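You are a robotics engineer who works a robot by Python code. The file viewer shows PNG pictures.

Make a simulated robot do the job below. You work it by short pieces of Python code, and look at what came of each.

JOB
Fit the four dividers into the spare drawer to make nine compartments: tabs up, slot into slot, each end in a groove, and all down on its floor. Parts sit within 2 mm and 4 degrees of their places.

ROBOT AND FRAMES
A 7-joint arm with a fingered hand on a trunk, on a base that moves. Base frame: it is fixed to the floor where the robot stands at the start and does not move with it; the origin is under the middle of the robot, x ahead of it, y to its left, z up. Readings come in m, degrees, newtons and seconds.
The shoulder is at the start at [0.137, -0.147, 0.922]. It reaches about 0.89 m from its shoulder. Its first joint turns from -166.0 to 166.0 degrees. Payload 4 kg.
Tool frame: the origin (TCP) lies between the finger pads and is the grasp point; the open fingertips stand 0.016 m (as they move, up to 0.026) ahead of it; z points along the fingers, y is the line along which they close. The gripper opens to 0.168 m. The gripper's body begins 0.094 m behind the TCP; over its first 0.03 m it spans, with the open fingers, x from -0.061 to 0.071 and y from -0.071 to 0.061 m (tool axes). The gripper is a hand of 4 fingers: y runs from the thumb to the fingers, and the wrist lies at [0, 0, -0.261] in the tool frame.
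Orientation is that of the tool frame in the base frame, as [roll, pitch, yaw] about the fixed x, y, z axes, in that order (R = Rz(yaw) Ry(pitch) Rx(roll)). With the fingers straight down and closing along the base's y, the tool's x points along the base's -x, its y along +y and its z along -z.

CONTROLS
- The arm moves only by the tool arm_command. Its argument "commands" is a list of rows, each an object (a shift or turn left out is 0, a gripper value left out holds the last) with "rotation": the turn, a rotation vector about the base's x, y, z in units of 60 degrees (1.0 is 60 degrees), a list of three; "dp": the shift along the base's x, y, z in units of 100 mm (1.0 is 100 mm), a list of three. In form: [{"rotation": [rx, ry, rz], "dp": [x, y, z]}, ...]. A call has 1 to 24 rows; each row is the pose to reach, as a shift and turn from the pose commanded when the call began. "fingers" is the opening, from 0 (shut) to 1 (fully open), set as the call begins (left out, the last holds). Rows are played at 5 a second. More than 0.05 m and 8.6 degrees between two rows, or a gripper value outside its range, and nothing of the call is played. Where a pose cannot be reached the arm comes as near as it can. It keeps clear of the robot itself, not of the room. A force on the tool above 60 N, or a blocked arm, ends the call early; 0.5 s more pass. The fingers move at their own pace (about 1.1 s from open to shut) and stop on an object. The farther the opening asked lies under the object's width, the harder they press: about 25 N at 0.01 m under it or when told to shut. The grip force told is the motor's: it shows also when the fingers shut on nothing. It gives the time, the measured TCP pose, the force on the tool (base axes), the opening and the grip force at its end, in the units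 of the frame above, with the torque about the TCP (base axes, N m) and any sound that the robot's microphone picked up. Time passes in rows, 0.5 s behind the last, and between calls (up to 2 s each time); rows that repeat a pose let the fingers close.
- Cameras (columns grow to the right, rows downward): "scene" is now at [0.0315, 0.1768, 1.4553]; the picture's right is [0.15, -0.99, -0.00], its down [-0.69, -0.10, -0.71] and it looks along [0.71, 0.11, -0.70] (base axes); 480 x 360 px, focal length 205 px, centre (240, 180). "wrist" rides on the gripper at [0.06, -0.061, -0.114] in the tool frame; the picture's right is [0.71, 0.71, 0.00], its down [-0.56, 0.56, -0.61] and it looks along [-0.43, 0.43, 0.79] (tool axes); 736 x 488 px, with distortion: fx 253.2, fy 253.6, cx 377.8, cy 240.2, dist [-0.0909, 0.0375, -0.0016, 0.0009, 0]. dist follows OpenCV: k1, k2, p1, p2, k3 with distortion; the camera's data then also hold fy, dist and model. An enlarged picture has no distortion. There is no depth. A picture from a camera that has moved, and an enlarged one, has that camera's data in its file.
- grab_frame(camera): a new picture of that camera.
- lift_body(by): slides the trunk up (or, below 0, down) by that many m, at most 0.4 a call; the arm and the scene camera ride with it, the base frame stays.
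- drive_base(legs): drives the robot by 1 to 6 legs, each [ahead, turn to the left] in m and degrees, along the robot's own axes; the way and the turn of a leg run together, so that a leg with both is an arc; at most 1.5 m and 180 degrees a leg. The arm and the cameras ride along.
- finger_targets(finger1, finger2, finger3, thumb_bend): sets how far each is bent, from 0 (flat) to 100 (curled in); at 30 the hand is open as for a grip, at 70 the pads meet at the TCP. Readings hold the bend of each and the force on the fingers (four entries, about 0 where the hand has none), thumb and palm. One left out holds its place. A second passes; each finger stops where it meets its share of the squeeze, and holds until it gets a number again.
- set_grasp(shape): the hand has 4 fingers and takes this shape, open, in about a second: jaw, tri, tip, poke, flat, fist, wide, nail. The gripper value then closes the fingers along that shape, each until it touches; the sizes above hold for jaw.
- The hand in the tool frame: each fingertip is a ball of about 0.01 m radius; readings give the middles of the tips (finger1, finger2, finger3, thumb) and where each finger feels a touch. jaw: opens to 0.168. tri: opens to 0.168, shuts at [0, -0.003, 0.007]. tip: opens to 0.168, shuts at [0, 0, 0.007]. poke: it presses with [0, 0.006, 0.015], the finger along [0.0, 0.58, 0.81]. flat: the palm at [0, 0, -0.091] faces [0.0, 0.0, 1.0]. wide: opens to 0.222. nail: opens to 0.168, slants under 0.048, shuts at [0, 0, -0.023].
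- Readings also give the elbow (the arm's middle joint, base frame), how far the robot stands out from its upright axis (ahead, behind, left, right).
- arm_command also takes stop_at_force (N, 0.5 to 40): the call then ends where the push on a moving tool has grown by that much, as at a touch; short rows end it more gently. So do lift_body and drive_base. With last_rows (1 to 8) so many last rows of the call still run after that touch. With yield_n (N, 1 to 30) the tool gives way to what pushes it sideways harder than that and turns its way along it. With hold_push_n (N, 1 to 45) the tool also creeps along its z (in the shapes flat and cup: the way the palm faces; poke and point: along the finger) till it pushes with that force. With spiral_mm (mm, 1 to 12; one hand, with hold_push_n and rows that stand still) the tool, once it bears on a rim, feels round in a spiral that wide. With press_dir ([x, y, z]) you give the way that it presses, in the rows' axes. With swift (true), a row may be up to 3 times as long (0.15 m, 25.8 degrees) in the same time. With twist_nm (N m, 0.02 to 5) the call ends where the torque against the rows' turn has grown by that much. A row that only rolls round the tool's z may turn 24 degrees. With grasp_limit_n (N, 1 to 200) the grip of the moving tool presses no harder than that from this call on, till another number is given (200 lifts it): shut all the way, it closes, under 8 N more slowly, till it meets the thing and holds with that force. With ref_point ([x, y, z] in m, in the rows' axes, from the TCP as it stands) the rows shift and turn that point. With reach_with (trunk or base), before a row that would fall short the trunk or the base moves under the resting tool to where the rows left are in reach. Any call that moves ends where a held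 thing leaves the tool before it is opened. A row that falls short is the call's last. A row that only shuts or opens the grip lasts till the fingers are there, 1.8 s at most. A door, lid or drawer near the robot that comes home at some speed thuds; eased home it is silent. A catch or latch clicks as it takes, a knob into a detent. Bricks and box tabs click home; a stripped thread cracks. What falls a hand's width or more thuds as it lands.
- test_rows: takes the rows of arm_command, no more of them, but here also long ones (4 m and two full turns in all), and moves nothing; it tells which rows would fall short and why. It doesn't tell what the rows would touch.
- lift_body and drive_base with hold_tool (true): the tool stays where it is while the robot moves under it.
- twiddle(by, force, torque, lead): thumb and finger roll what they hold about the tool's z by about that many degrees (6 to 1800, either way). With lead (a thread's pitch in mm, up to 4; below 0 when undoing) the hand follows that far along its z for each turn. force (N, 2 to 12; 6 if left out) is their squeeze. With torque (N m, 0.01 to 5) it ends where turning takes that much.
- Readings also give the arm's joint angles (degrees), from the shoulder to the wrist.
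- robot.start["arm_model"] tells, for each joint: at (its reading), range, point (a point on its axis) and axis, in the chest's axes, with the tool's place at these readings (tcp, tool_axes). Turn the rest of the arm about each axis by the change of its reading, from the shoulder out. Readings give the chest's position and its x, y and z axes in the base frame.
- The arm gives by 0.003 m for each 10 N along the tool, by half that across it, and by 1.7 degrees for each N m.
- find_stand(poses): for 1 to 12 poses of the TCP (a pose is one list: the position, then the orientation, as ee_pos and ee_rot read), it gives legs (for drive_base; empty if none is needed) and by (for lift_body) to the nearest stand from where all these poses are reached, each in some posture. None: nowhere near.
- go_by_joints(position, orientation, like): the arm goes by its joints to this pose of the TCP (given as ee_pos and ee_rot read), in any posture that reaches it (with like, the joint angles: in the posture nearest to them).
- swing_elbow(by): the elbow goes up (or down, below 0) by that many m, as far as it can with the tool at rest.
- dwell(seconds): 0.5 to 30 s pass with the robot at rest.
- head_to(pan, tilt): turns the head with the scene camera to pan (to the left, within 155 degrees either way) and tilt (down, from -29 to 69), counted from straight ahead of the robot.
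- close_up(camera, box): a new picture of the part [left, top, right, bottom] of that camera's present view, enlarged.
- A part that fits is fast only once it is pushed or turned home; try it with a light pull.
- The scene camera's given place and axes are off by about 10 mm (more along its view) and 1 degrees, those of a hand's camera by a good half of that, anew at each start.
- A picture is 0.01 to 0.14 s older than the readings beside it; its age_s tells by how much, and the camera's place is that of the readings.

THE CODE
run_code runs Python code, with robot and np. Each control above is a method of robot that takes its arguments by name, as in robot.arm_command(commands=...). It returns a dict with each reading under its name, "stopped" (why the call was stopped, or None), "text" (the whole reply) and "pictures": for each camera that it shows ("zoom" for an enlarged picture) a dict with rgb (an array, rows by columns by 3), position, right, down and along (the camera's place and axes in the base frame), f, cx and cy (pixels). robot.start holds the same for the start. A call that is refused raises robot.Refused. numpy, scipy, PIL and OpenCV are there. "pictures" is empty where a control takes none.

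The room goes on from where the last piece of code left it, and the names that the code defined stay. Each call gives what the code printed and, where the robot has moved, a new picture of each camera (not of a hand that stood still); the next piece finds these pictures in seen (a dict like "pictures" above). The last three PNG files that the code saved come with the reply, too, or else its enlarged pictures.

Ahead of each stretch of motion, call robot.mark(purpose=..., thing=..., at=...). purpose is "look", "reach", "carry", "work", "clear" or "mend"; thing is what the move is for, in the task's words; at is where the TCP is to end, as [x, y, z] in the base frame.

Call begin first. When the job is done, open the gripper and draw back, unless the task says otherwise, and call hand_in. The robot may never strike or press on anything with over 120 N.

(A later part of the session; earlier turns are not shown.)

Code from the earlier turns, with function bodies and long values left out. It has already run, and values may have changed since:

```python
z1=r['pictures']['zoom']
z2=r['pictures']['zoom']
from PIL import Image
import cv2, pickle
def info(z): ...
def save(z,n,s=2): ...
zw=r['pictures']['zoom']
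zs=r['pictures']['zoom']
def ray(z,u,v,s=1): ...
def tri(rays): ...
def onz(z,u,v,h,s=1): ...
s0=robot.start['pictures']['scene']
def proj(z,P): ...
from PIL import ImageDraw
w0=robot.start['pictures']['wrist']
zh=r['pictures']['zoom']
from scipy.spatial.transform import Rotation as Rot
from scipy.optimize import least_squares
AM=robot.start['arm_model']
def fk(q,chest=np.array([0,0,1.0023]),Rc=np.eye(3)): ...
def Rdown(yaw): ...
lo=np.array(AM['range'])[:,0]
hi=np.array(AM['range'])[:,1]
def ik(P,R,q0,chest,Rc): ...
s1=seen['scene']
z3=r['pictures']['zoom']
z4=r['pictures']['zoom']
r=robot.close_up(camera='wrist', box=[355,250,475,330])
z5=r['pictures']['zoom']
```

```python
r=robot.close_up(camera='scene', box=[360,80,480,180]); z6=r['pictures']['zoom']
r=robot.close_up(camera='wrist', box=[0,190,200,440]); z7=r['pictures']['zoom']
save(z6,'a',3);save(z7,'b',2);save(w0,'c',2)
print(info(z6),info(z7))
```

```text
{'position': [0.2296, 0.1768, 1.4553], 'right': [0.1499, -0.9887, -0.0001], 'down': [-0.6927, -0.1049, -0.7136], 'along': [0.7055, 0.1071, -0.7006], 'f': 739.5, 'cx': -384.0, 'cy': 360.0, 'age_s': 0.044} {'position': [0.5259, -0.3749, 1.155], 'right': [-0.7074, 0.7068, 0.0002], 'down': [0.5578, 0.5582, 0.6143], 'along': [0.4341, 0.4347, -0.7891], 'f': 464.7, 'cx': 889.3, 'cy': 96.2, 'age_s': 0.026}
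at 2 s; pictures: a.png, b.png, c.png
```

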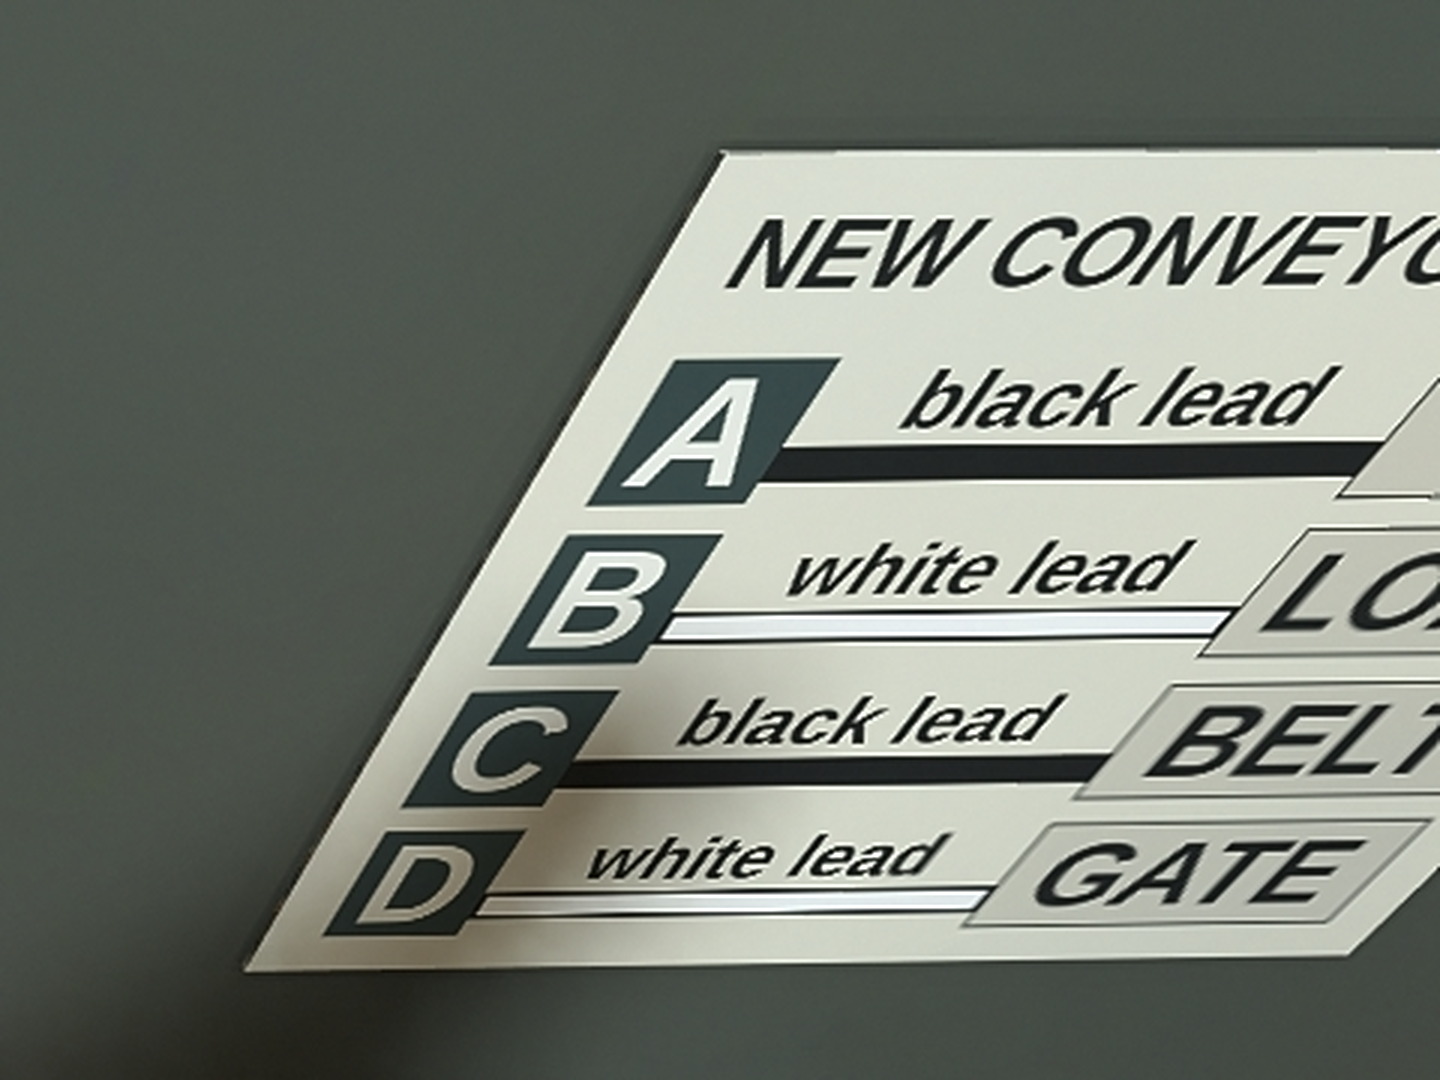

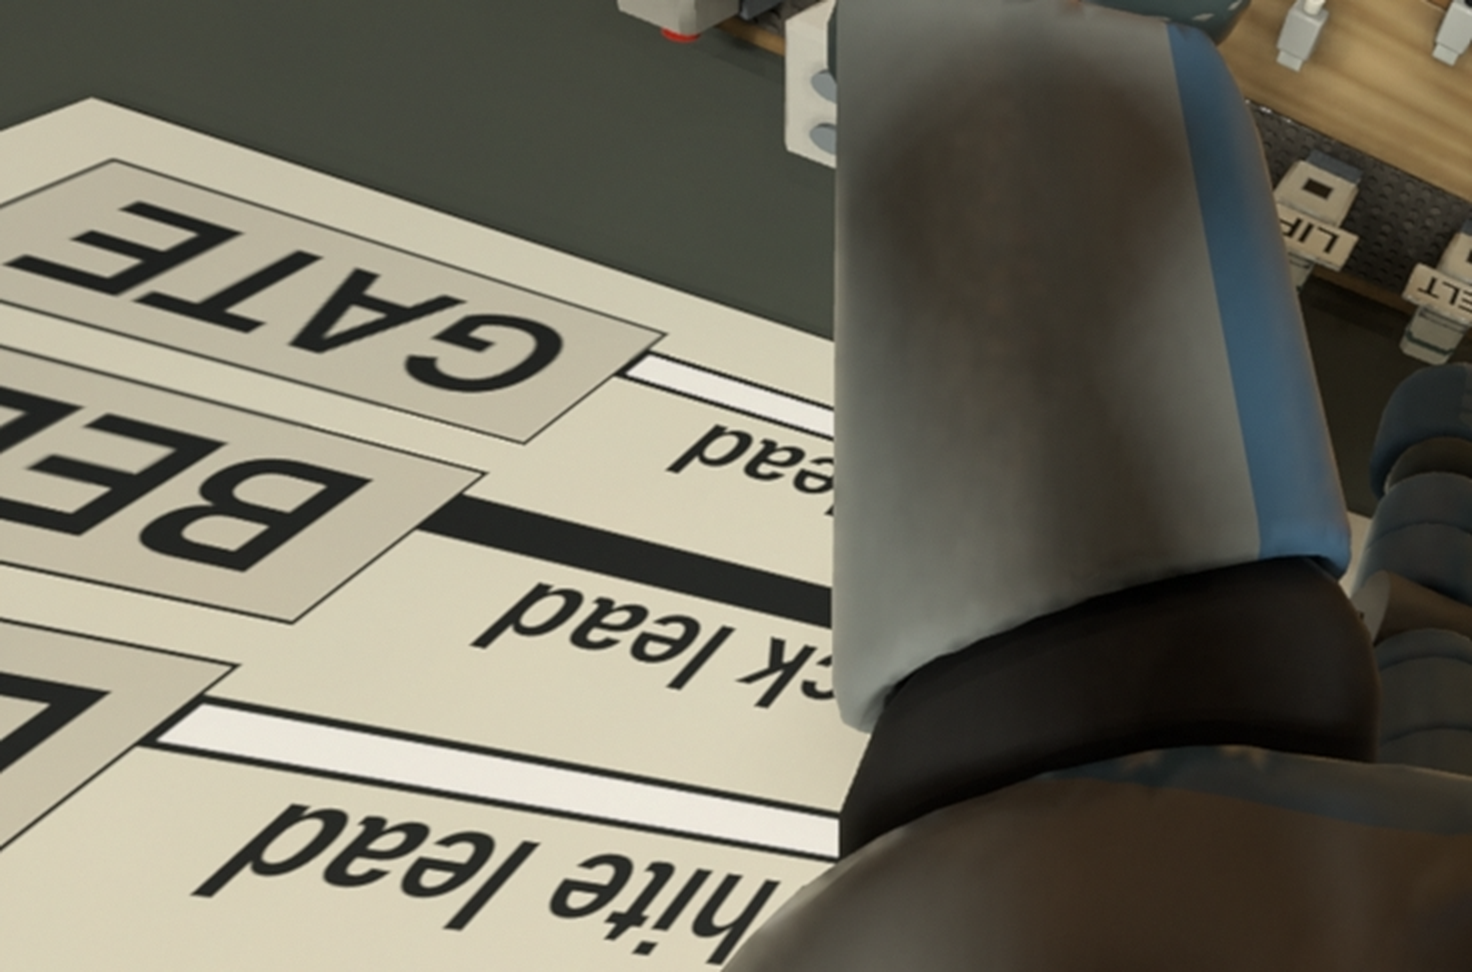

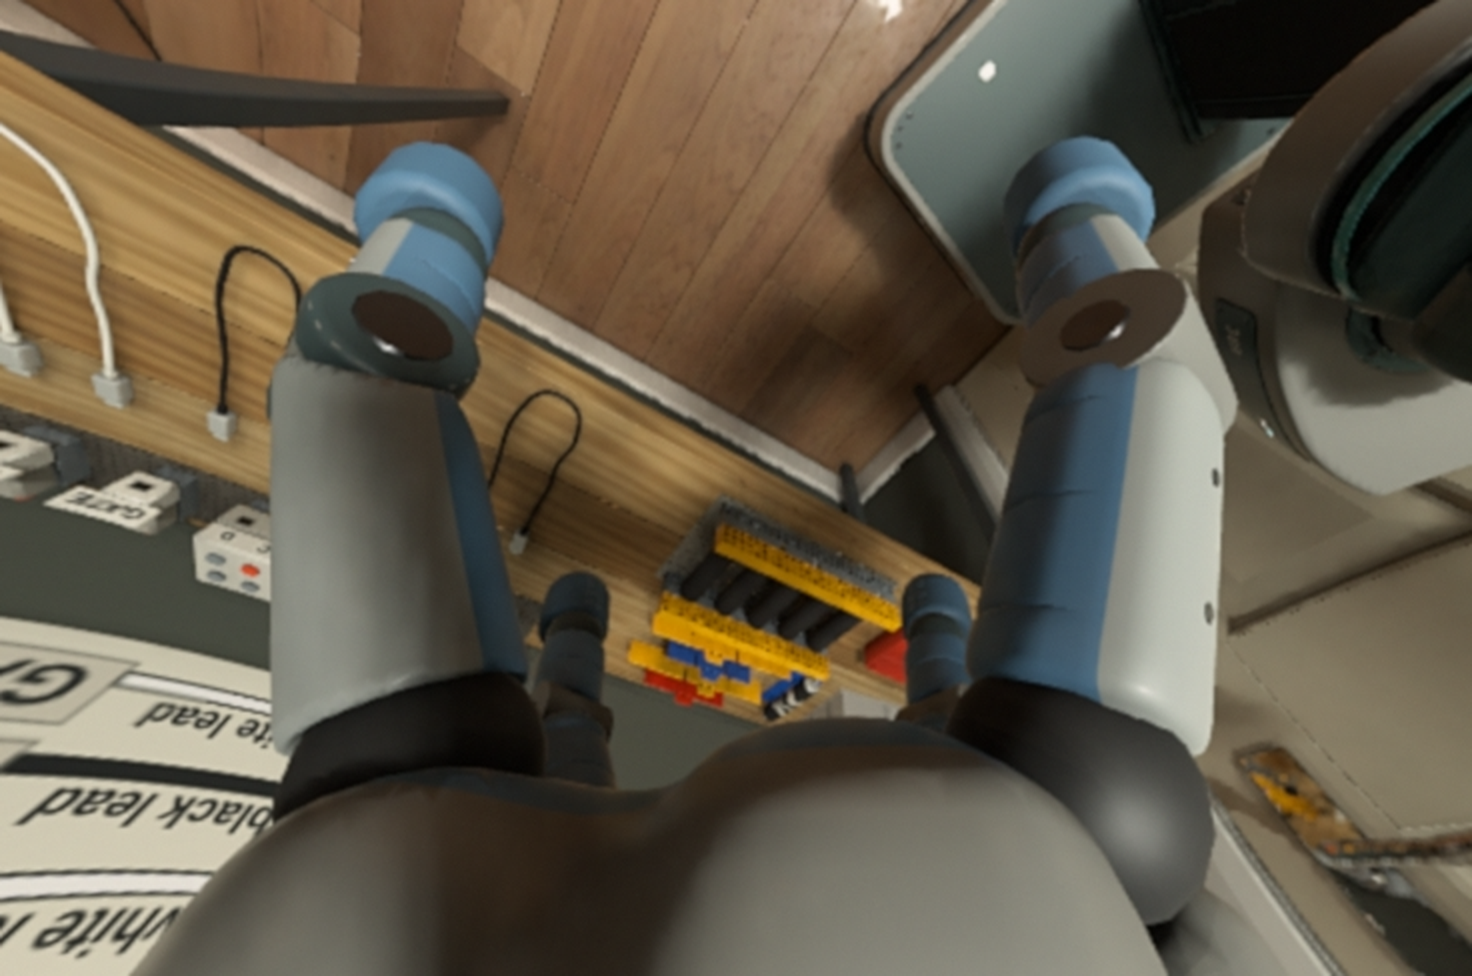

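```python
CAL={'scene':np.zeros(6),'wrist':np.zeros(6)}
def kind(z): return 'scene' if z['position'][2]>1.35 else 'wrist'
def cam(z,cal=None):
    cal=cal or CAL; c=cal[kind(z)]
    R=np.c_[z['right'],z['down'],z['along']]; U,_,V=np.linalg.svd(R); R=U@V
    return np.array(z['position'])+R@c[:3], R@Rot.from_rotvec(c[3:]).as_matrix()
def proj(z,P,cal=None):
    o,R=cam(z,cal); Q=(np.atleast_2d(P)-o)@R
    x=Q[:,0]/Q[:,2];y=Q[:,1]/Q[:,2]
    if 'dist' in z:
        k1,k2,p1,p2,k3=z['dist'];r2=x*x+y*y;g=1+k1*r2+k2*r2**2+k3*r2**3
        x,y=x*g+2*p1*x*y+p2*(r2+2*x*x), y*g+p1*(r2+2*y*y)+2*p2*x*y
    return np.c_[z['cx']+z['f']*x, z['cy']+z.get('fy',z['f'])*y]
def ray(z,u,v,s=1):
    o,R=cam(z); x=(u/s-z['cx'])/z['f'];y=(v/s-z['cy'])/z.get('fy',z['f'])
    if 'dist' in z:
        x,y=cv2.undistortPoints(np.array([[[x,y]]],float),np.eye(3),np.array(z['dist'],float))[0,0]
    d=R@np.array([x,y,1]); return o,d/np.linalg.norm(d)
OBS=[]
def add(z,s,d):
    for n,(u,v) in d.items(): OBS.append((n,z,u/s,v/s,s))
add(z4,3,dict(rTL=(284,224),rTR=(895,200),rtL=(549,172),rtR=(664,170),aTL=(137,388),aTR=(1170,345),aBL=(108,498),aBR=(1113,452),atL=(538,327),atR=(656,323),
  bTL=(399,545),bTR=(1047,513),btL=(682,488),btR=(803,484),cTL=(247,725),cTR=(1343,672),cBL=(215,832),cBR=(1278,779),ctL=(836,655),ctR=(962,651),cvBL=(266,902)))
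add(z5,2,dict(rTR=(312,674),rTL=(819,868),rtR=(526,812),rtL=(625,844),aTR=(238,488),aTL=(1092,836),aBR=(243,353),atR=(706,732),atL=(805,768),
  bTR=(541,447),bTL=(1067,671),btR=(772,597),btL=(871,636),cTR=(473,229),cBR=(472,99),ctR=(835,450),ctL=(943,490),cvBR=(601,55)))
add(z2,3,dict(rTL=(327,359),rTR=(881,339),aTL=(191,484),aTR=(1127,449),aBL=(168,603),aBR=(1082,563),bTL=(427,601),bTR=(1012,578),cTL=(289,740),cTR=(1272,699),cBL=(262,857),cBR=(1220,817),cvBL=(301,847)))
add(zs,3,dict(cvFL=(498,784),cvFR=(1309,769),cvBR=(1129,453),plFL=(440,963),plFR=(1283,946)))
add(zw,2,dict(cvFL=(1120,514),cvFR=(515,236),cvBR=(317,464),cvBL=(880,683),plFL=(1140,352),plFR=(538,45),aTR=(218,614),aTL=(669,760),aBR=(234,540),rTR=(272,690),rTL=(541,774),cTR=(302,511),cTL=(771,676),bTL=(636,691)))
add(z6,3,dict(pBR=(1350,955),pBL=(245,971),pTL=(724,154),gBL=(963,926),gTL=(1051,824),gBR=(1331,921),eBL=(1074,798),eTL=(1172,685),lBL=(1200,656)))
add(z7,2,dict(pBR=(93,98),gBL=(666,333),gTL=(525,443),gBR=(114,159),eBL=(486,473),eTL=(291,623),lBL=(239,664)))
add(s0,3,dict(pBL=(1073,428),pBR=(1334,425),pTL=(1171,219)))
add(z1,3,dict(dBL=(171,323),dBR=(1117,259),dfL=(224,911),dfR=(1223,833),dFR=(1248,663)))
add(z3,3,dict(dBL=(106,245),dBR=(1150,161),dfL=(149,948),dfR=(1262,847),dFR=(1289,691)))
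def BA(extra=None,verbose=True):
    names=sorted({o[0] for o in OBS if sum(1 for p in OBS if p[0]==o[0])>1})
    P0=np.array([tri([ray(z,u,v) for n,z,u,v,s in OBS if n==m])[0] for m in names])
    idx={n:i for i,n in enumerate(names)}
    views={}
    for n,z,u,v,s in OBS:
        if n in idx: views.setdefault(id(z),[z,[],[],s]); views[id(z)][1].append(idx[n]); views[id(z)][2].append((u,v))
    def f(x):
        cal={'scene':x[:6],'wrist':x[6:12]};P=x[12:].reshape(-1,3);res=[]
        for z,ii,uv,s in views.values(): res.append(((proj(z,P[ii],cal)-np.array(uv))*s/2).ravel())
        res+= [x[:3]/0.008,x[3:6]/0.012,x[6:9]/0.004,x[9:12]/0.007]
        g=lambda n:P[idx[n]]
        for a,b in [('aTL','aTR'),('cTL','cTR'),('bTL','bTR'),('rTL','rTR'),('aTL','cTL'),('aTL','rTL'),('cvFL','cvFR'),('cvFL','cvBR'),('cvBL','cvBR'),('plFL','plFR'),('pBL','pBR'),('dBL','dBR'),('dfL','dfR'),('dfL','aBL'),('aBL','aBR'),('aBL','cBL'),('cBL','cBR'),('dBR','dFR')]:
            res.append([(g(a)[2]-g(b)[2])/0.0003])
        if extra: res.append(extra(g,cal))
        return np.concatenate(res)
    s=least_squares(f,np.r_[CAL['scene'],CAL['wrist'],P0.ravel()],loss='soft_l1',x_scale=0.001)
    CAL['scene']=s.x[:6].copy();CAL['wrist']=s.x[6:12].copy();P=s.x[12:].reshape(-1,3)
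    C=np.linalg.inv(s.jac.T@s.jac);sd=np.sqrt(np.diag(C))
    print('rms',np.sqrt(np.mean(s.fun**2)),'\nscene',CAL['scene'],sd[:6],'\nwrist',CAL['wrist'],sd[6:12])
    if verbose:
      for n in names: print(n,P[idx[n]],sd[12+3*idx[n]:15+3*idx[n]],[np.round((proj(z,P[idx[n]])[0]-(u,v))*sc).astype(int).tolist() for m,z,u,v,sc in OBS if m==n])
    return {n:P[idx[n]] for n in names}
PT=BA()
```

```text
rms 0.5155403275446047 
scene [ 0.0001 -0.005   0.0067  0.0081 -0.0096 -0.0076] [0.0045 0.0044 0.0042 0.002  0.0022 0.0022] 
wrist [ 0.0011 -0.001  -0.001  -0.0051 -0.0117  0.0072] [0.0038 0.0039 0.0039 0.0028 0.0025 0.0018]
aBL [0.7585 0.0546 0.8072] [0.0041 0.0039 0.0043] [[1, 1], [-1, -1]]
aBR [ 0.7979 -0.1199  0.8072] [0.004  0.0038 0.0043] [[1, -3], [0, -1], [-1, 0], [2, 0]]
aTL [0.7593 0.0551 0.8363] [0.0041 0.0039 0.0043] [[-1, 1], [-2, 1], [0, 1], [0, 0]]
aTR [ 0.7982 -0.1199  0.8363] [0.004  0.0038 0.0043] [[0, -2], [1, -1], [1, 0], [0, 1]]
atL [ 0.7738 -0.0099  0.8473] [0.004  0.0039 0.0043] [[0, 3], [-1, 2]]
atR [ 0.7787 -0.0298  0.8472] [0.004  0.0039 0.0043] [[0, 0], [0, 0]]
bTL [0.7333 0.0132 0.8365] [0.004  0.0039 0.0043] [[0, -2], [0, 1], [1, 2], [0, 0]]
bTR [ 0.757  -0.093   0.8367] [0.004  0.0038 0.0043] [[0, -1], [0, -2], [-1, 0]]
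btL [ 0.7431 -0.0302  0.8474] [0.004  0.0039 0.0043] [[0, 1], [-1, 1]]
btR [ 0.7474 -0.0498  0.8477] [0.004  0.0038 0.0043] [[0, -1], [0, -1]]
cBL [0.6923 0.0388 0.8072] [0.004  0.0039 0.0043] [[0, 0], [0, 0]]
cBR [ 0.7309 -0.1345  0.8073] [0.004  0.0038 0.0043] [[0, 0], [0, -2], [-1, -1]]
cTL [0.6931 0.0394 0.8363] [0.004  0.0039 0.0043] [[0, 0], [0, 0], [-1, -1]]
cTR [ 0.7319 -0.135   0.8361] [0.004  0.0038 0.0043] [[0, 0], [0, 1], [1, 1], [-1, 1]]
ctL [ 0.7127 -0.0506  0.8476] [0.004  0.0038 0.0043] [[0, 3], [-1, 2]]
ctR [ 0.7176 -0.0704  0.8479] [0.004  0.0038 0.0043] [[0, -3], [1, -2]]
cvBL [0.647  0.0424 0.8558] [0.004  0.0039 0.0043] [[-1, 0], [2, -1], [2, -2]]
cvBR [ 0.6848 -0.1612  0.8559] [0.004  0.0038 0.0043] [[1, 0], [0, 0], [-1, -1]]
cvFL [0.5366 0.0215 0.8559] [0.004  0.0039 0.0043] [[0, -1], [0, -2]]
cvFR [ 0.5744 -0.1824  0.856 ] [0.004  0.0038 0.0043] [[0, 0], [0, 0]]
dBL [0.7589 0.3575 0.8477] [0.0043 0.004  0.0048] [[-1, 0], [1, 0]]
dBR [0.8083 0.1783 0.8477] [0.0043 0.0039 0.0048] [[0, -1], [0, 1]]
dFR [0.696  0.1468 0.8477] [0.0042 0.0039 0.0048] [[1, 1], [-1, 0]]
dfL [0.6448 0.3254 0.8071] [0.0042 0.004  0.0044] [[0, -2], [0, 1]]
dfR [0.6939 0.1471 0.8071] [0.0041 0.0039 0.0044] [[0, -1], [0, 1]]
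eBL [ 0.986  -0.4917  0.9825] [0.0044 0.0039 0.0042] [[0, 0], [0, 0]]
eTL [ 0.9867 -0.4923  1.0301] [0.0045 0.0039 0.0041] [[1, -2], [1, -1]]
gBL [ 0.9858 -0.4915  0.9234] [0.0044 0.004  0.0043] [[0, 1], [-1, 1]]
gBR [ 1.0132 -0.6298  0.9219] [0.0049 0.0044 0.0043] [[0, 1], [0, 0]]
gTL [ 0.9862 -0.4917  0.971 ] [0.0044 0.0039 0.0042] [[0, 0], [0, 0]]
lBL [ 0.9848 -0.4917  1.0418] [0.0044 0.0039 0.0041] [[0, 0], [0, 0]]
pBL [ 0.9418 -0.2373  0.9043] [0.0053 0.0043 0.0044] [[0, 0], [-1, 0]]
pBR [ 1.0182 -0.6513  0.9043] [0.005  0.0045 0.0044] [[0, 0], [0, 0], [1, 0]]
pTL [ 0.9328 -0.2334  1.2115] [0.0214 0.013  0.0084] [[0, 0], [-1, 1]]
plFL [0.5184 0.0261 0.8029] [0.0041 0.0039 0.0044] [[0, -2], [1, -3]]
plFR [ 0.5588 -0.1927  0.8029] [0.004  0.0038 0.0044] [[0, 0], [0, 0]]
rTL [0.8005 0.0285 0.8363] [0.004  0.0039 0.0043] [[0, 2], [-1, 3], [0, 0], [0, 0]]
rTR [ 0.8241 -0.0779  0.8363] [0.004  0.0038 0.0043] [[-1, 0], [0, -1], [1, 0], [1, 1]]
rtL [ 0.8102 -0.0149  0.847 ] [0.004  0.0039 0.0044] [[0, 3], [-1, 2]]
rtR [ 0.8149 -0.0348  0.8471] [0.004  0.0039 0.0043] [[0, -2], [1, -1]]
at 2 s; pictures: none, as the robot has not moved
```

```python
for n,a,h in [('rollerF',(283.5,219),.825),('rollerB',(278.5,201),.825),('trayBL',(238,238),.83),('trayBR',(284,237),.83)]: print(n,onz(s1,*a,h))
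def show(r,keys=('stopped','time_s','ee_pos','ee_rot','contact_force','moment','finger_gap','finger_force','bend','finger forces','fingertips','joint angles','chest position')):
    for k in keys:
        if k in r: print(k,r[k])
    ex=[l for l in r['text'].split('\n') if l.split(':')[0] not in robot.start.keys()]
    if ex: print('EXTRA',ex)
CMD={'p':np.array([0.5876,-0.3146,1.0409]),'R':Rot.from_euler('xyz',[180,0.1,179.9],degrees=True).as_matrix()}
def rows_to(poses):
    rows=[]
    for p,R in poses:
        rows.append({'dp':((np.array(p)-CMD['p'])*10).tolist(),'rotation':(np.degrees(Rot.from_matrix(R@CMD['R'].T).as_rotvec())/60).tolist()})
    return rows
def play(poses,**kw):
    r=robot.arm_command(commands=rows_to(poses),**kw)
    if r['stopped'] is None: CMD['p']=np.array(poses[-1][0],float);CMD['R']=poses[-1][1]
    else: CMD['p']=np.array(r['ee_pos']);CMD['R']=Rot.from_euler('xyz',r['ee_rot'],degrees=True).as_matrix()
    return r
def ease(n):
    t=np.arange(1,n+1)/n; return 0.5*t+0.5*(3*t*t-2*t**3)
def bez(pts,t):
    pts=[np.array(p,float) for p in pts]
    while len(pts)>1: pts=[a*(1-t)+b*t for a,b in zip(pts[:-1],pts[1:])]
    return pts[0]
tgt=np.array([0.7464,-0.0397,0.895])
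poses=[(bez([CMD['p'],[0.72,-0.08,1.0],tgt],t),Rdown(179.9+(102.6-179.9)*min(1,t*1.02))) for t in ease(14)]
print(robot.test_rows(commands=rows_to(poses))['text'])
robot.mark(purpose='reach', thing='blue divider', at=tgt.tolist())
r=robot.finger_targets(finger1=14,finger2=67.3,finger3=30,thumb_bend=67.3); show(r)
r=play(poses); show(r); R1=r
```

```text
rollerF [0.7021 0.0927 0.825 ]
rollerB [0.7862 0.1133 0.825 ]
trayBL [0.5954 0.2444 0.83  ]
trayBR [0.6243 0.0908 0.83  ]
every row is in reach
fingertips at the last pose, as now bent (base frame): [[0.726, 0.052, 0.888], [0.837, -0.019, 0.887], [0.767, -0.13, 0.887], [0.655, -0.06, 0.887]]
stopped None
time_s 3.0
ee_pos [0.5877, -0.3144, 1.0394]
ee_rot [180.0, 0.1, 179.9]
contact_force [-0.4, 0.2, 0.3]
moment [0.05, -0.03, 0.01]
finger_gap 0.1013
finger_force 0.1
bend [14.0, 49.0, 30.0, 66.0]
finger forces [0.0, 0.1, 0.0, 0.0, 0.0, 0.0]
fingertips [[0.1136, 0.0005, -0.0053], [0.0, 0.0522, 0.0136], [-0.0925, -0.0002, 0.0073], [0.0001, -0.0194, 0.0072]]
joint angles [62.5, -22.6, -2.8, 92.8, -27.2, 90.0, -102.7]
chest position [0.1981, -0.0004, 1.0019]
EXTRA ['mean force: [-0.13, 0.11, -0.1]']
stopped None
time_s 6.3
ee_pos [0.7447, -0.0398, 0.8959]
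ee_rot [179.9, 0.1, 102.8]
contact_force [0.3, -0.1, -0.6]
moment [0.0, 0.0, -0.03]
finger_gap 0.1009
finger_force 0.0
bend [14.0, 67.0, 30.0, 67.0]
finger forces [0.0, 0.0, 0.0, 0.0, 0.0, 0.0]
fingertips [[0.1136, 0.0005, -0.0053], [-0.0008, 0.0163, 0.0069], [-0.0925, -0.0002, 0.0073], [0.0, -0.0163, 0.0067]]
joint angles [24.1, -29.1, 6.7, 111.2, 0.2, 61.9, -8.0]
chest position [0.1981, -0.0003, 1.0022]
EXTRA ["joints allow a turn about the tool's z of: [190.0, -170.0]"]
at 6 s; pictures: scene, wrist
```

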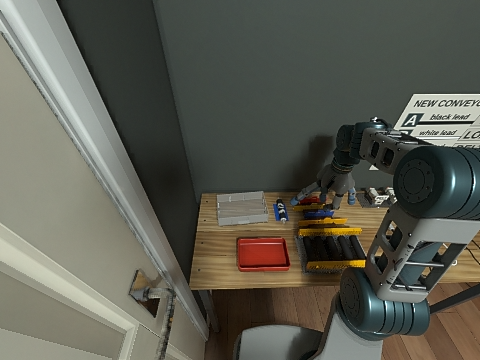

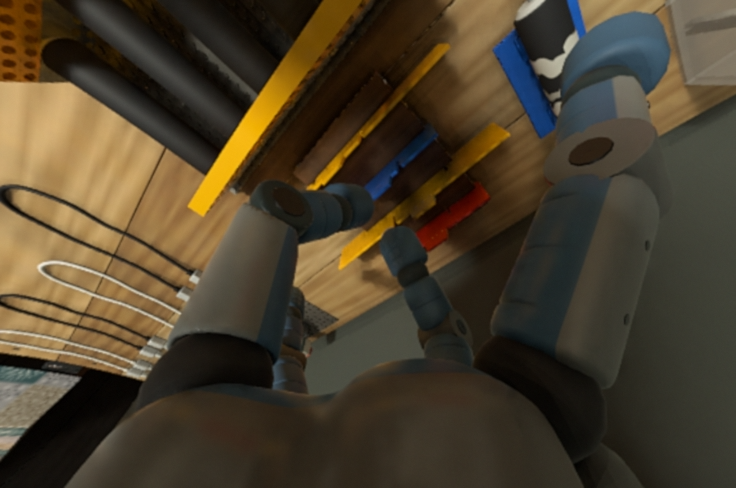

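```python
s2=seen['scene'];w2=seen['wrist']
r=robot.close_up(camera='wrist', box=[280,30,560,290]); z8=r['pictures']['zoom']
r=robot.close_up(camera='wrist', box=[300,130,480,270]); z9=r['pictures']['zoom']
r=robot.close_up(camera='scene', box=[280,170,368,236]); z10=r['pictures']['zoom']
save(z8,'a',2);save(z9,'b',2);save(z10,'c',3)
for z in (z8,z9,z10): print(info(z),z['rgb'].shape)
```

```text
{'position': [0.6712, 0.008, 1.0075], 'right': [0.5329, 0.8462, 0.0013], 'down': [0.6652, -0.4199, 0.6174], 'along': [0.5229, -0.3281, -0.7866], 'f': 451.8, 'cx': 289.0, 'cy': 393.4, 'age_s': 0.025} (486, 736, 3)
{'position': [0.6712, 0.008, 1.0075], 'right': [0.5329, 0.8462, 0.0013], 'down': [0.6652, -0.4199, 0.6174], 'along': [0.5229, -0.3281, -0.7866], 'f': 860.4, 'cx': 325.1, 'cy': 383.6, 'age_s': 0.025} (486, 736, 3)
{'position': [0.2288, 0.177, 1.4555], 'right': [0.15, -0.9887, 0.0001], 'down': [-0.6925, -0.1051, -0.7138], 'along': [0.7057, 0.107, -0.7004], 'f': 1120.4, 'cx': -218.2, 'cy': 54.5, 'age_s': 0.043} (360, 480, 3)
at 6 s; pictures: a.png, b.png, c.png
```

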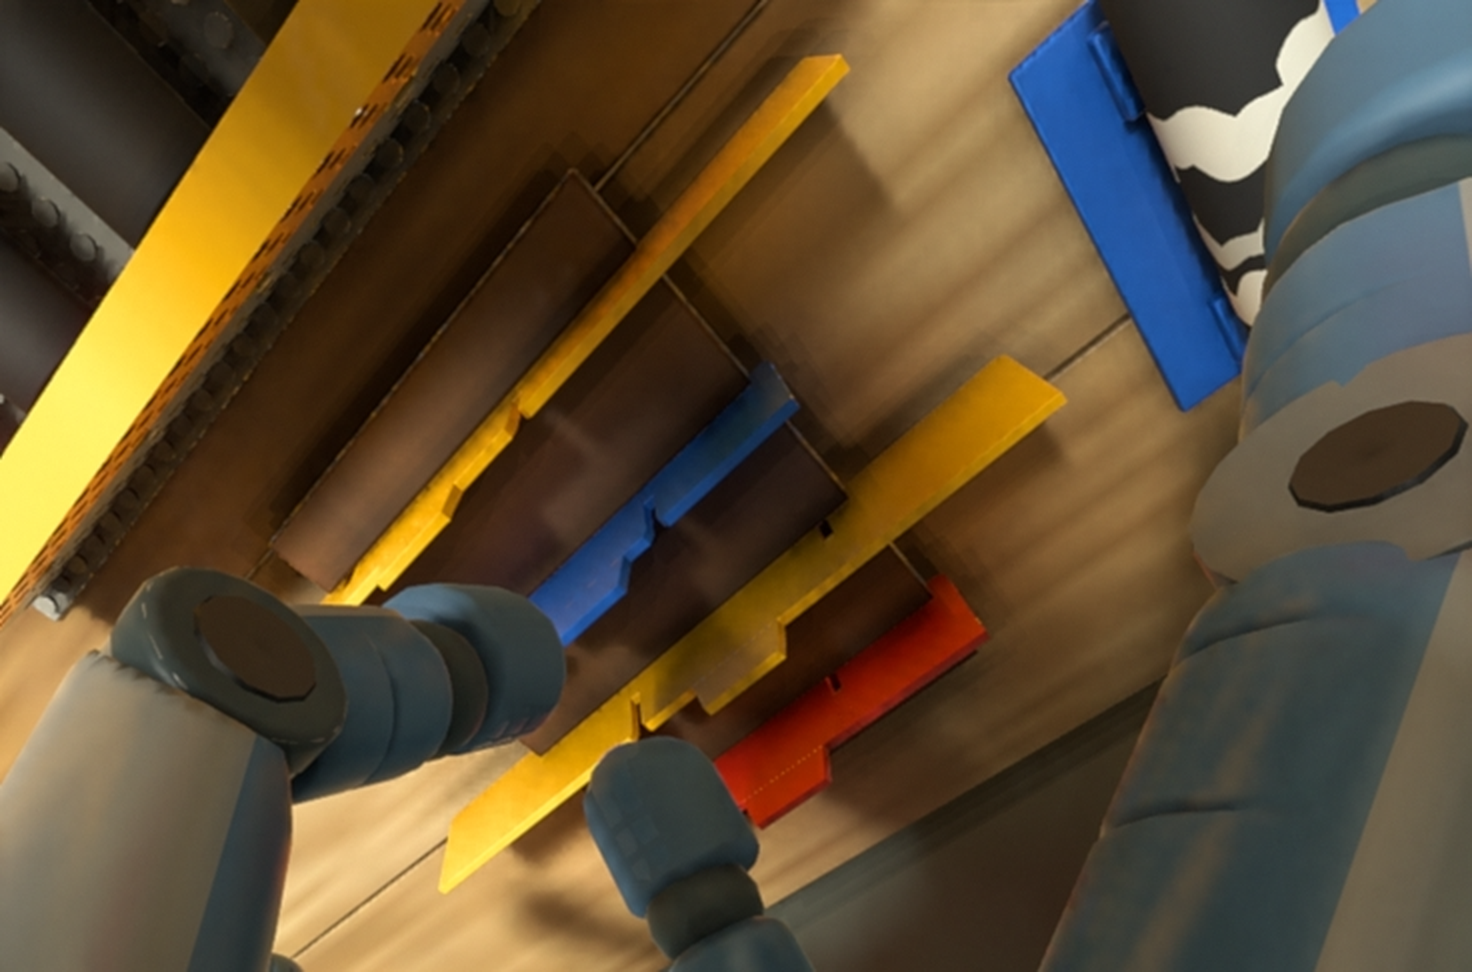

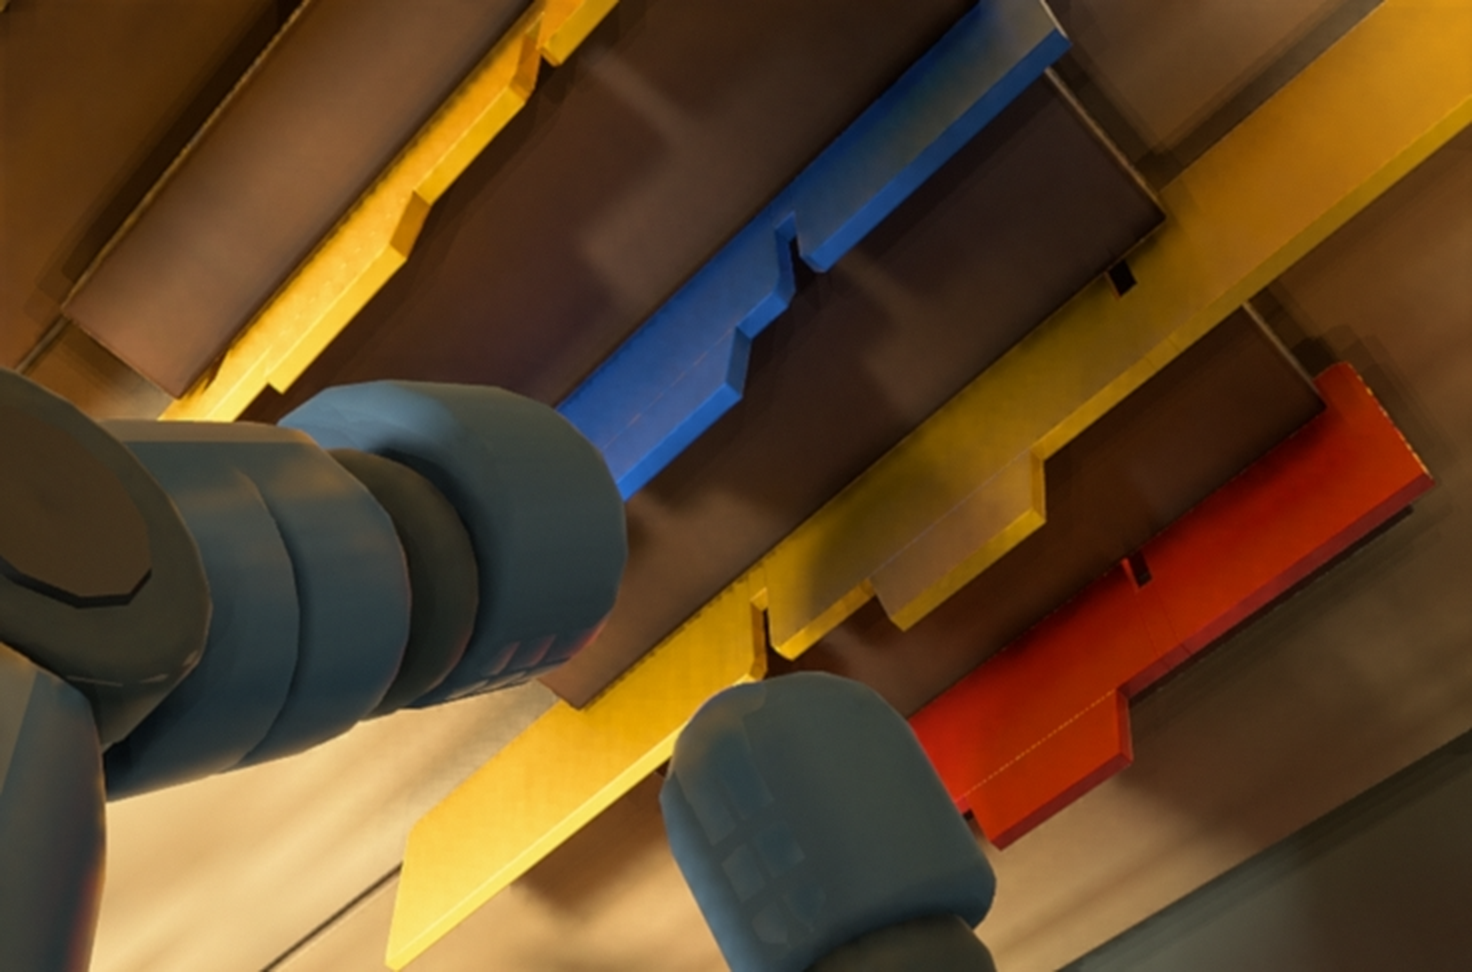

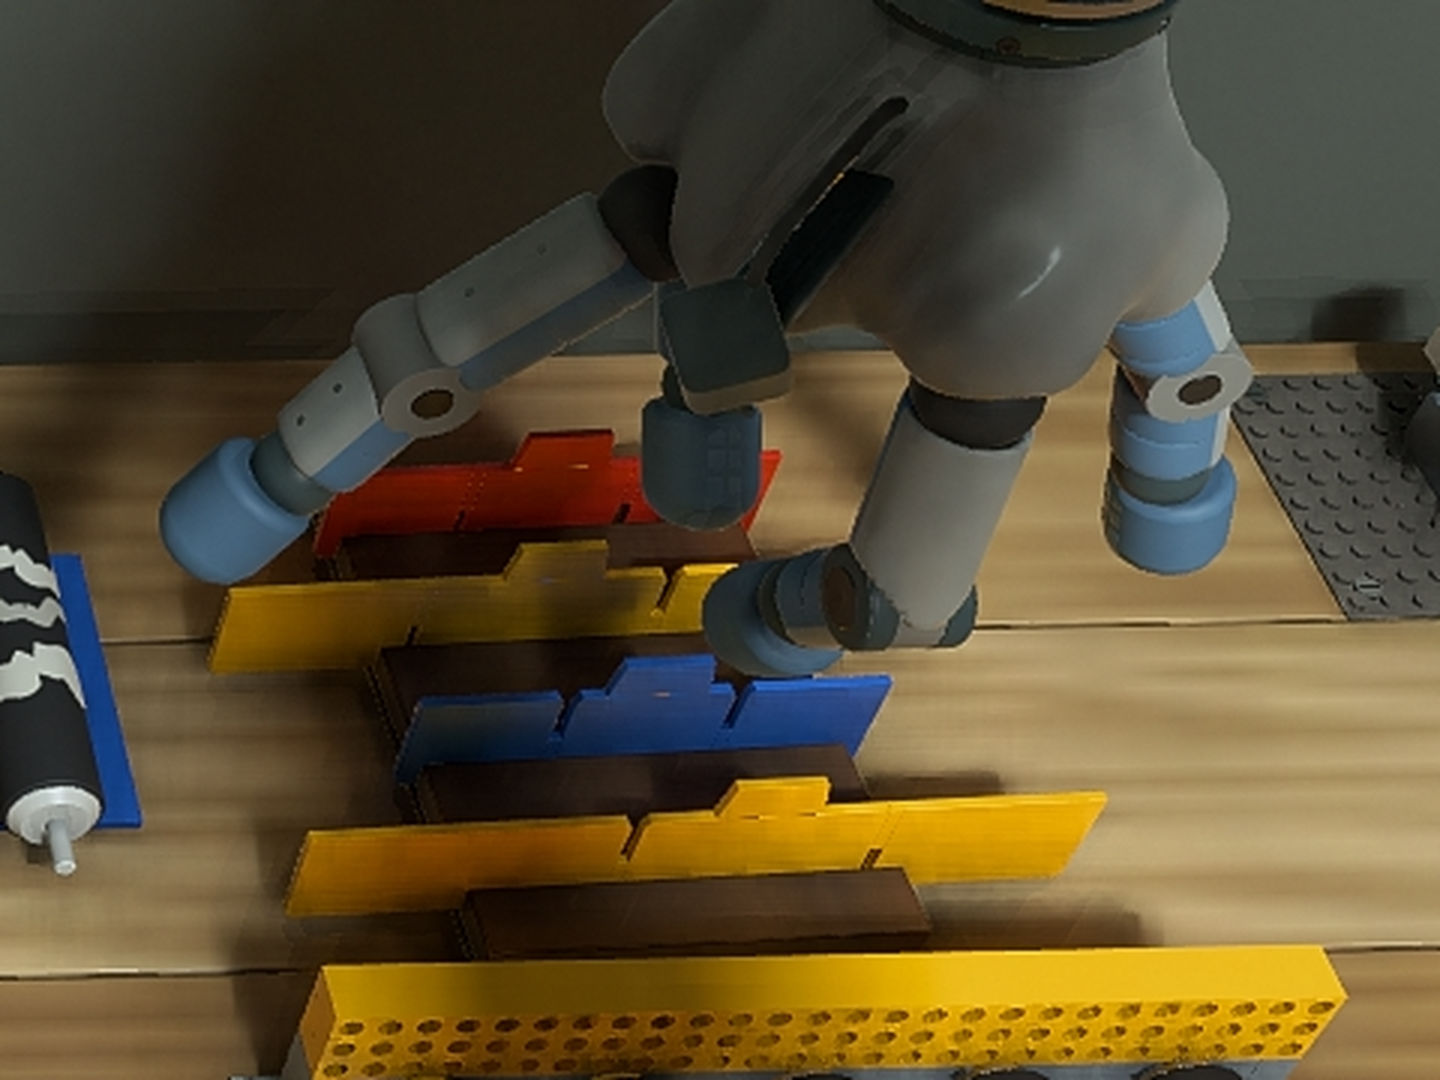

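```python
add(z8,2,dict(cTL=(840,54),aTL=(1062,392),rTL=(984,629),cvBR=(33,598)) if False else dict(cTL=(840,54),aTL=(1062,392)))
add(z9,2,dict(bTL=(1057,27),btL=(725,381),atL=(1032,508),atR=(895,616),aTR=(387,958),aBR=(409,828),rTL=(1427,472),rtL=(1119,749),rtR=(995,838),ctL=(388,243),ctR=(266,375)))
add(z10,3,dict(cvBL=(325,967),cvBR=(1325,947),cTL=(310,836),cTR=(1107,797),cBL=(287,915),cBR=(1059,874),aTL=(232,593),bTL=(421,705),bTR=(892,683),btL=(625,664),btR=(714,661),ctL=(738,785),ctR=(829,782)))
PT=BA()
def toolT(r): return np.array(r['ee_pos']),Rot.from_euler('xyz',r['ee_rot'],degrees=True).as_matrix()
def drawballs(z,r,n,s=2):
    im=Image.fromarray(z['rgb']); im=im.resize((im.width*s,im.height*s),Image.LANCZOS); d=ImageDraw.Draw(im)
    p,R=toolT(r);o,_=cam(z)
    for t in r['fingertips']:
        c=p+R@np.array(t); a=(c-o)/np.linalg.norm(c-o); e1=np.cross(a,[0,0,1]);e1/=np.linalg.norm(e1);e2=np.cross(a,e1)
        uv=proj(z,[c+0.01*(np.cos(q)*e1+np.sin(q)*e2) for q in np.linspace(0,6.2832,40)])*s
        d.line([tuple(x) for x in uv],fill='lime'); u,v=proj(z,c)[0]*s; d.ellipse([u-2,v-2,u+2,v+2],fill='lime')
    im.save(n+'.png')
drawballs(z9,R1,'a');drawballs(z10,R1,'b',3)
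```

```text
rms 0.638046947908885 
scene [-0.0075 -0.0026  0.0091  0.0069 -0.006  -0.0111] [0.0012 0.003  0.0029 0.0016 0.0013 0.0014] 
wrist [ 0.0022  0.0008 -0.0003 -0.0003 -0.0085  0.0047] [0.0006 0.0024 0.003  0.001  0.0016 0.0015]
aBL [0.7574 0.0587 0.8037] [0.0007 0.0006 0.0038] [[1, 1], [-1, -1]]
aBR [ 0.7976 -0.1161  0.8037] [0.0005 0.0004 0.0038] [[0, -3], [0, -1], [-2, 1], [2, -1], [-1, 2]]
aTL [0.7582 0.0593 0.8331] [0.0007 0.0005 0.0038] [[0, 1], [-3, 1], [1, 1], [0, 0], [-1, -1], [-2, 0]]
aTR [ 0.7979 -0.116   0.8329] [0.0006 0.0004 0.0038] [[-1, -3], [2, -1], [0, 1], [0, 1], [-1, 5]]
atL [ 0.773  -0.0061  0.8442] [0.0007 0.0005 0.0039] [[2, 2], [-2, 2], [1, -1]]
atR [ 0.7779 -0.0254  0.8438] [0.0006 0.0005 0.0038] [[-1, 1], [1, 0], [0, 2]]
bTL [0.7325 0.0173 0.8332] [0.0006 0.0005 0.0038] [[0, -3], [-2, 1], [1, 1], [0, 1], [0, -3], [0, -1]]
bTR [ 0.7565 -0.0892  0.8334] [0.0005 0.0004 0.0038] [[0, -1], [0, -2], [0, 1], [0, -1]]
btL [ 0.7423 -0.0263  0.8444] [0.0006 0.0005 0.0038] [[1, 1], [-1, 1], [2, -1], [3, 1]]
btR [ 0.7467 -0.0457  0.8444] [0.0006 0.0005 0.0038] [[0, -1], [1, -1], [0, 0]]
cBL [0.6912 0.0429 0.8039] [0.0006 0.0006 0.0038] [[0, 0], [-1, 0], [0, 0]]
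cBR [ 0.7306 -0.1309  0.804 ] [0.0005 0.0004 0.0038] [[0, -1], [-1, -1], [-1, 0], [0, 2]]
cTL [0.6917 0.0438 0.8331] [0.0006 0.0005 0.0038] [[-1, 1], [-1, 1], [1, 0], [0, 2], [0, 1]]
cTR [ 0.7316 -0.1313  0.833 ] [0.0005 0.0004 0.0038] [[0, -1], [1, 1], [1, 1], [-1, 1], [0, 1]]
ctL [ 0.712  -0.0465  0.8447] [0.0006 0.0005 0.0038] [[0, 1], [-1, 4], [0, -1], [1, 2]]
ctR [ 0.7166 -0.0662  0.8444] [0.0006 0.0005 0.0039] [[-2, -1], [3, -4], [-1, 4], [0, 0]]
cvBL [0.6456 0.0467 0.8528] [0.0006 0.0006 0.0038] [[0, 0], [2, -1], [3, -2], [-1, -1]]
cvBR [ 0.6844 -0.1578  0.8528] [0.0005 0.0004 0.0038] [[1, 0], [2, 0], [-1, -2], [-1, -1]]
cvFL [0.5355 0.0258 0.8529] [0.0007 0.0007 0.0038] [[0, -1], [0, -2]]
cvFR [ 0.5744 -0.1789  0.8529] [0.0007 0.0005 0.0038] [[0, -1], [0, -1]]
dBL [0.7572 0.3618 0.8434] [0.0016 0.001  0.0041] [[-1, 0], [1, 0]]
dBR [0.8075 0.1826 0.8434] [0.0017 0.0007 0.0041] [[0, -1], [0, 1]]
dFR [0.6953 0.1512 0.8435] [0.0015 0.0007 0.0041] [[1, 1], [-1, -1]]
dfL [0.6428 0.3293 0.8037] [0.0009 0.001  0.0039] [[0, -3], [0, 2]]
dfR [0.6924 0.1513 0.8036] [0.0008 0.0007 0.0039] [[0, -2], [0, 1]]
eBL [ 0.9866 -0.4884  0.9812] [0.0018 0.001  0.004 ] [[0, -1], [0, 0]]
eTL [ 0.9877 -0.4889  1.0289] [0.0022 0.001  0.0039] [[1, -3], [1, -1]]
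gBL [ 0.9863 -0.4884  0.922 ] [0.0019 0.0011 0.004 ] [[0, 1], [0, 1]]
gBR [ 1.0122 -0.6256  0.9219] [0.0027 0.0019 0.0042] [[-1, 1], [0, 1]]
gTL [ 0.9868 -0.4884  0.9697] [0.0018 0.001  0.004 ] [[0, -1], [0, 0]]
lBL [ 0.9856 -0.4882  1.0406] [0.0017 0.0009 0.0039] [[0, 0], [0, 0]]
pBL [ 0.9381 -0.2313  0.9045] [0.0028 0.0016 0.0043] [[0, 0], [-1, 0]]
pBR [ 1.017  -0.647   0.9045] [0.0028 0.002  0.0042] [[0, 0], [0, 0], [1, 0]]
pTL [ 0.932  -0.2274  1.2097] [0.0208 0.0123 0.0081] [[0, 0], [-1, 1]]
plFL [0.5171 0.0302 0.7997] [0.0008 0.0007 0.0039] [[0, -1], [0, -2]]
plFR [ 0.5587 -0.1894  0.7997] [0.0007 0.0005 0.0039] [[0, 0], [0, 0]]
rTL [0.7997 0.0326 0.833 ] [0.0006 0.0005 0.0038] [[1, 1], [-3, 4], [0, 0], [0, 1], [0, -2]]
rTR [ 0.8236 -0.074   0.833 ] [0.0006 0.0005 0.0038] [[-1, -1], [0, -1], [1, 0], [1, 1]]
rtL [ 0.8091 -0.0112  0.8439] [0.0007 0.0005 0.0039] [[3, 3], [-1, 1], [2, 0]]
rtR [ 0.8143 -0.0305  0.8435] [0.0007 0.0005 0.0039] [[-2, -2], [2, -3], [-1, 2]]
at 6 s; pictures: a.png, b.png
```

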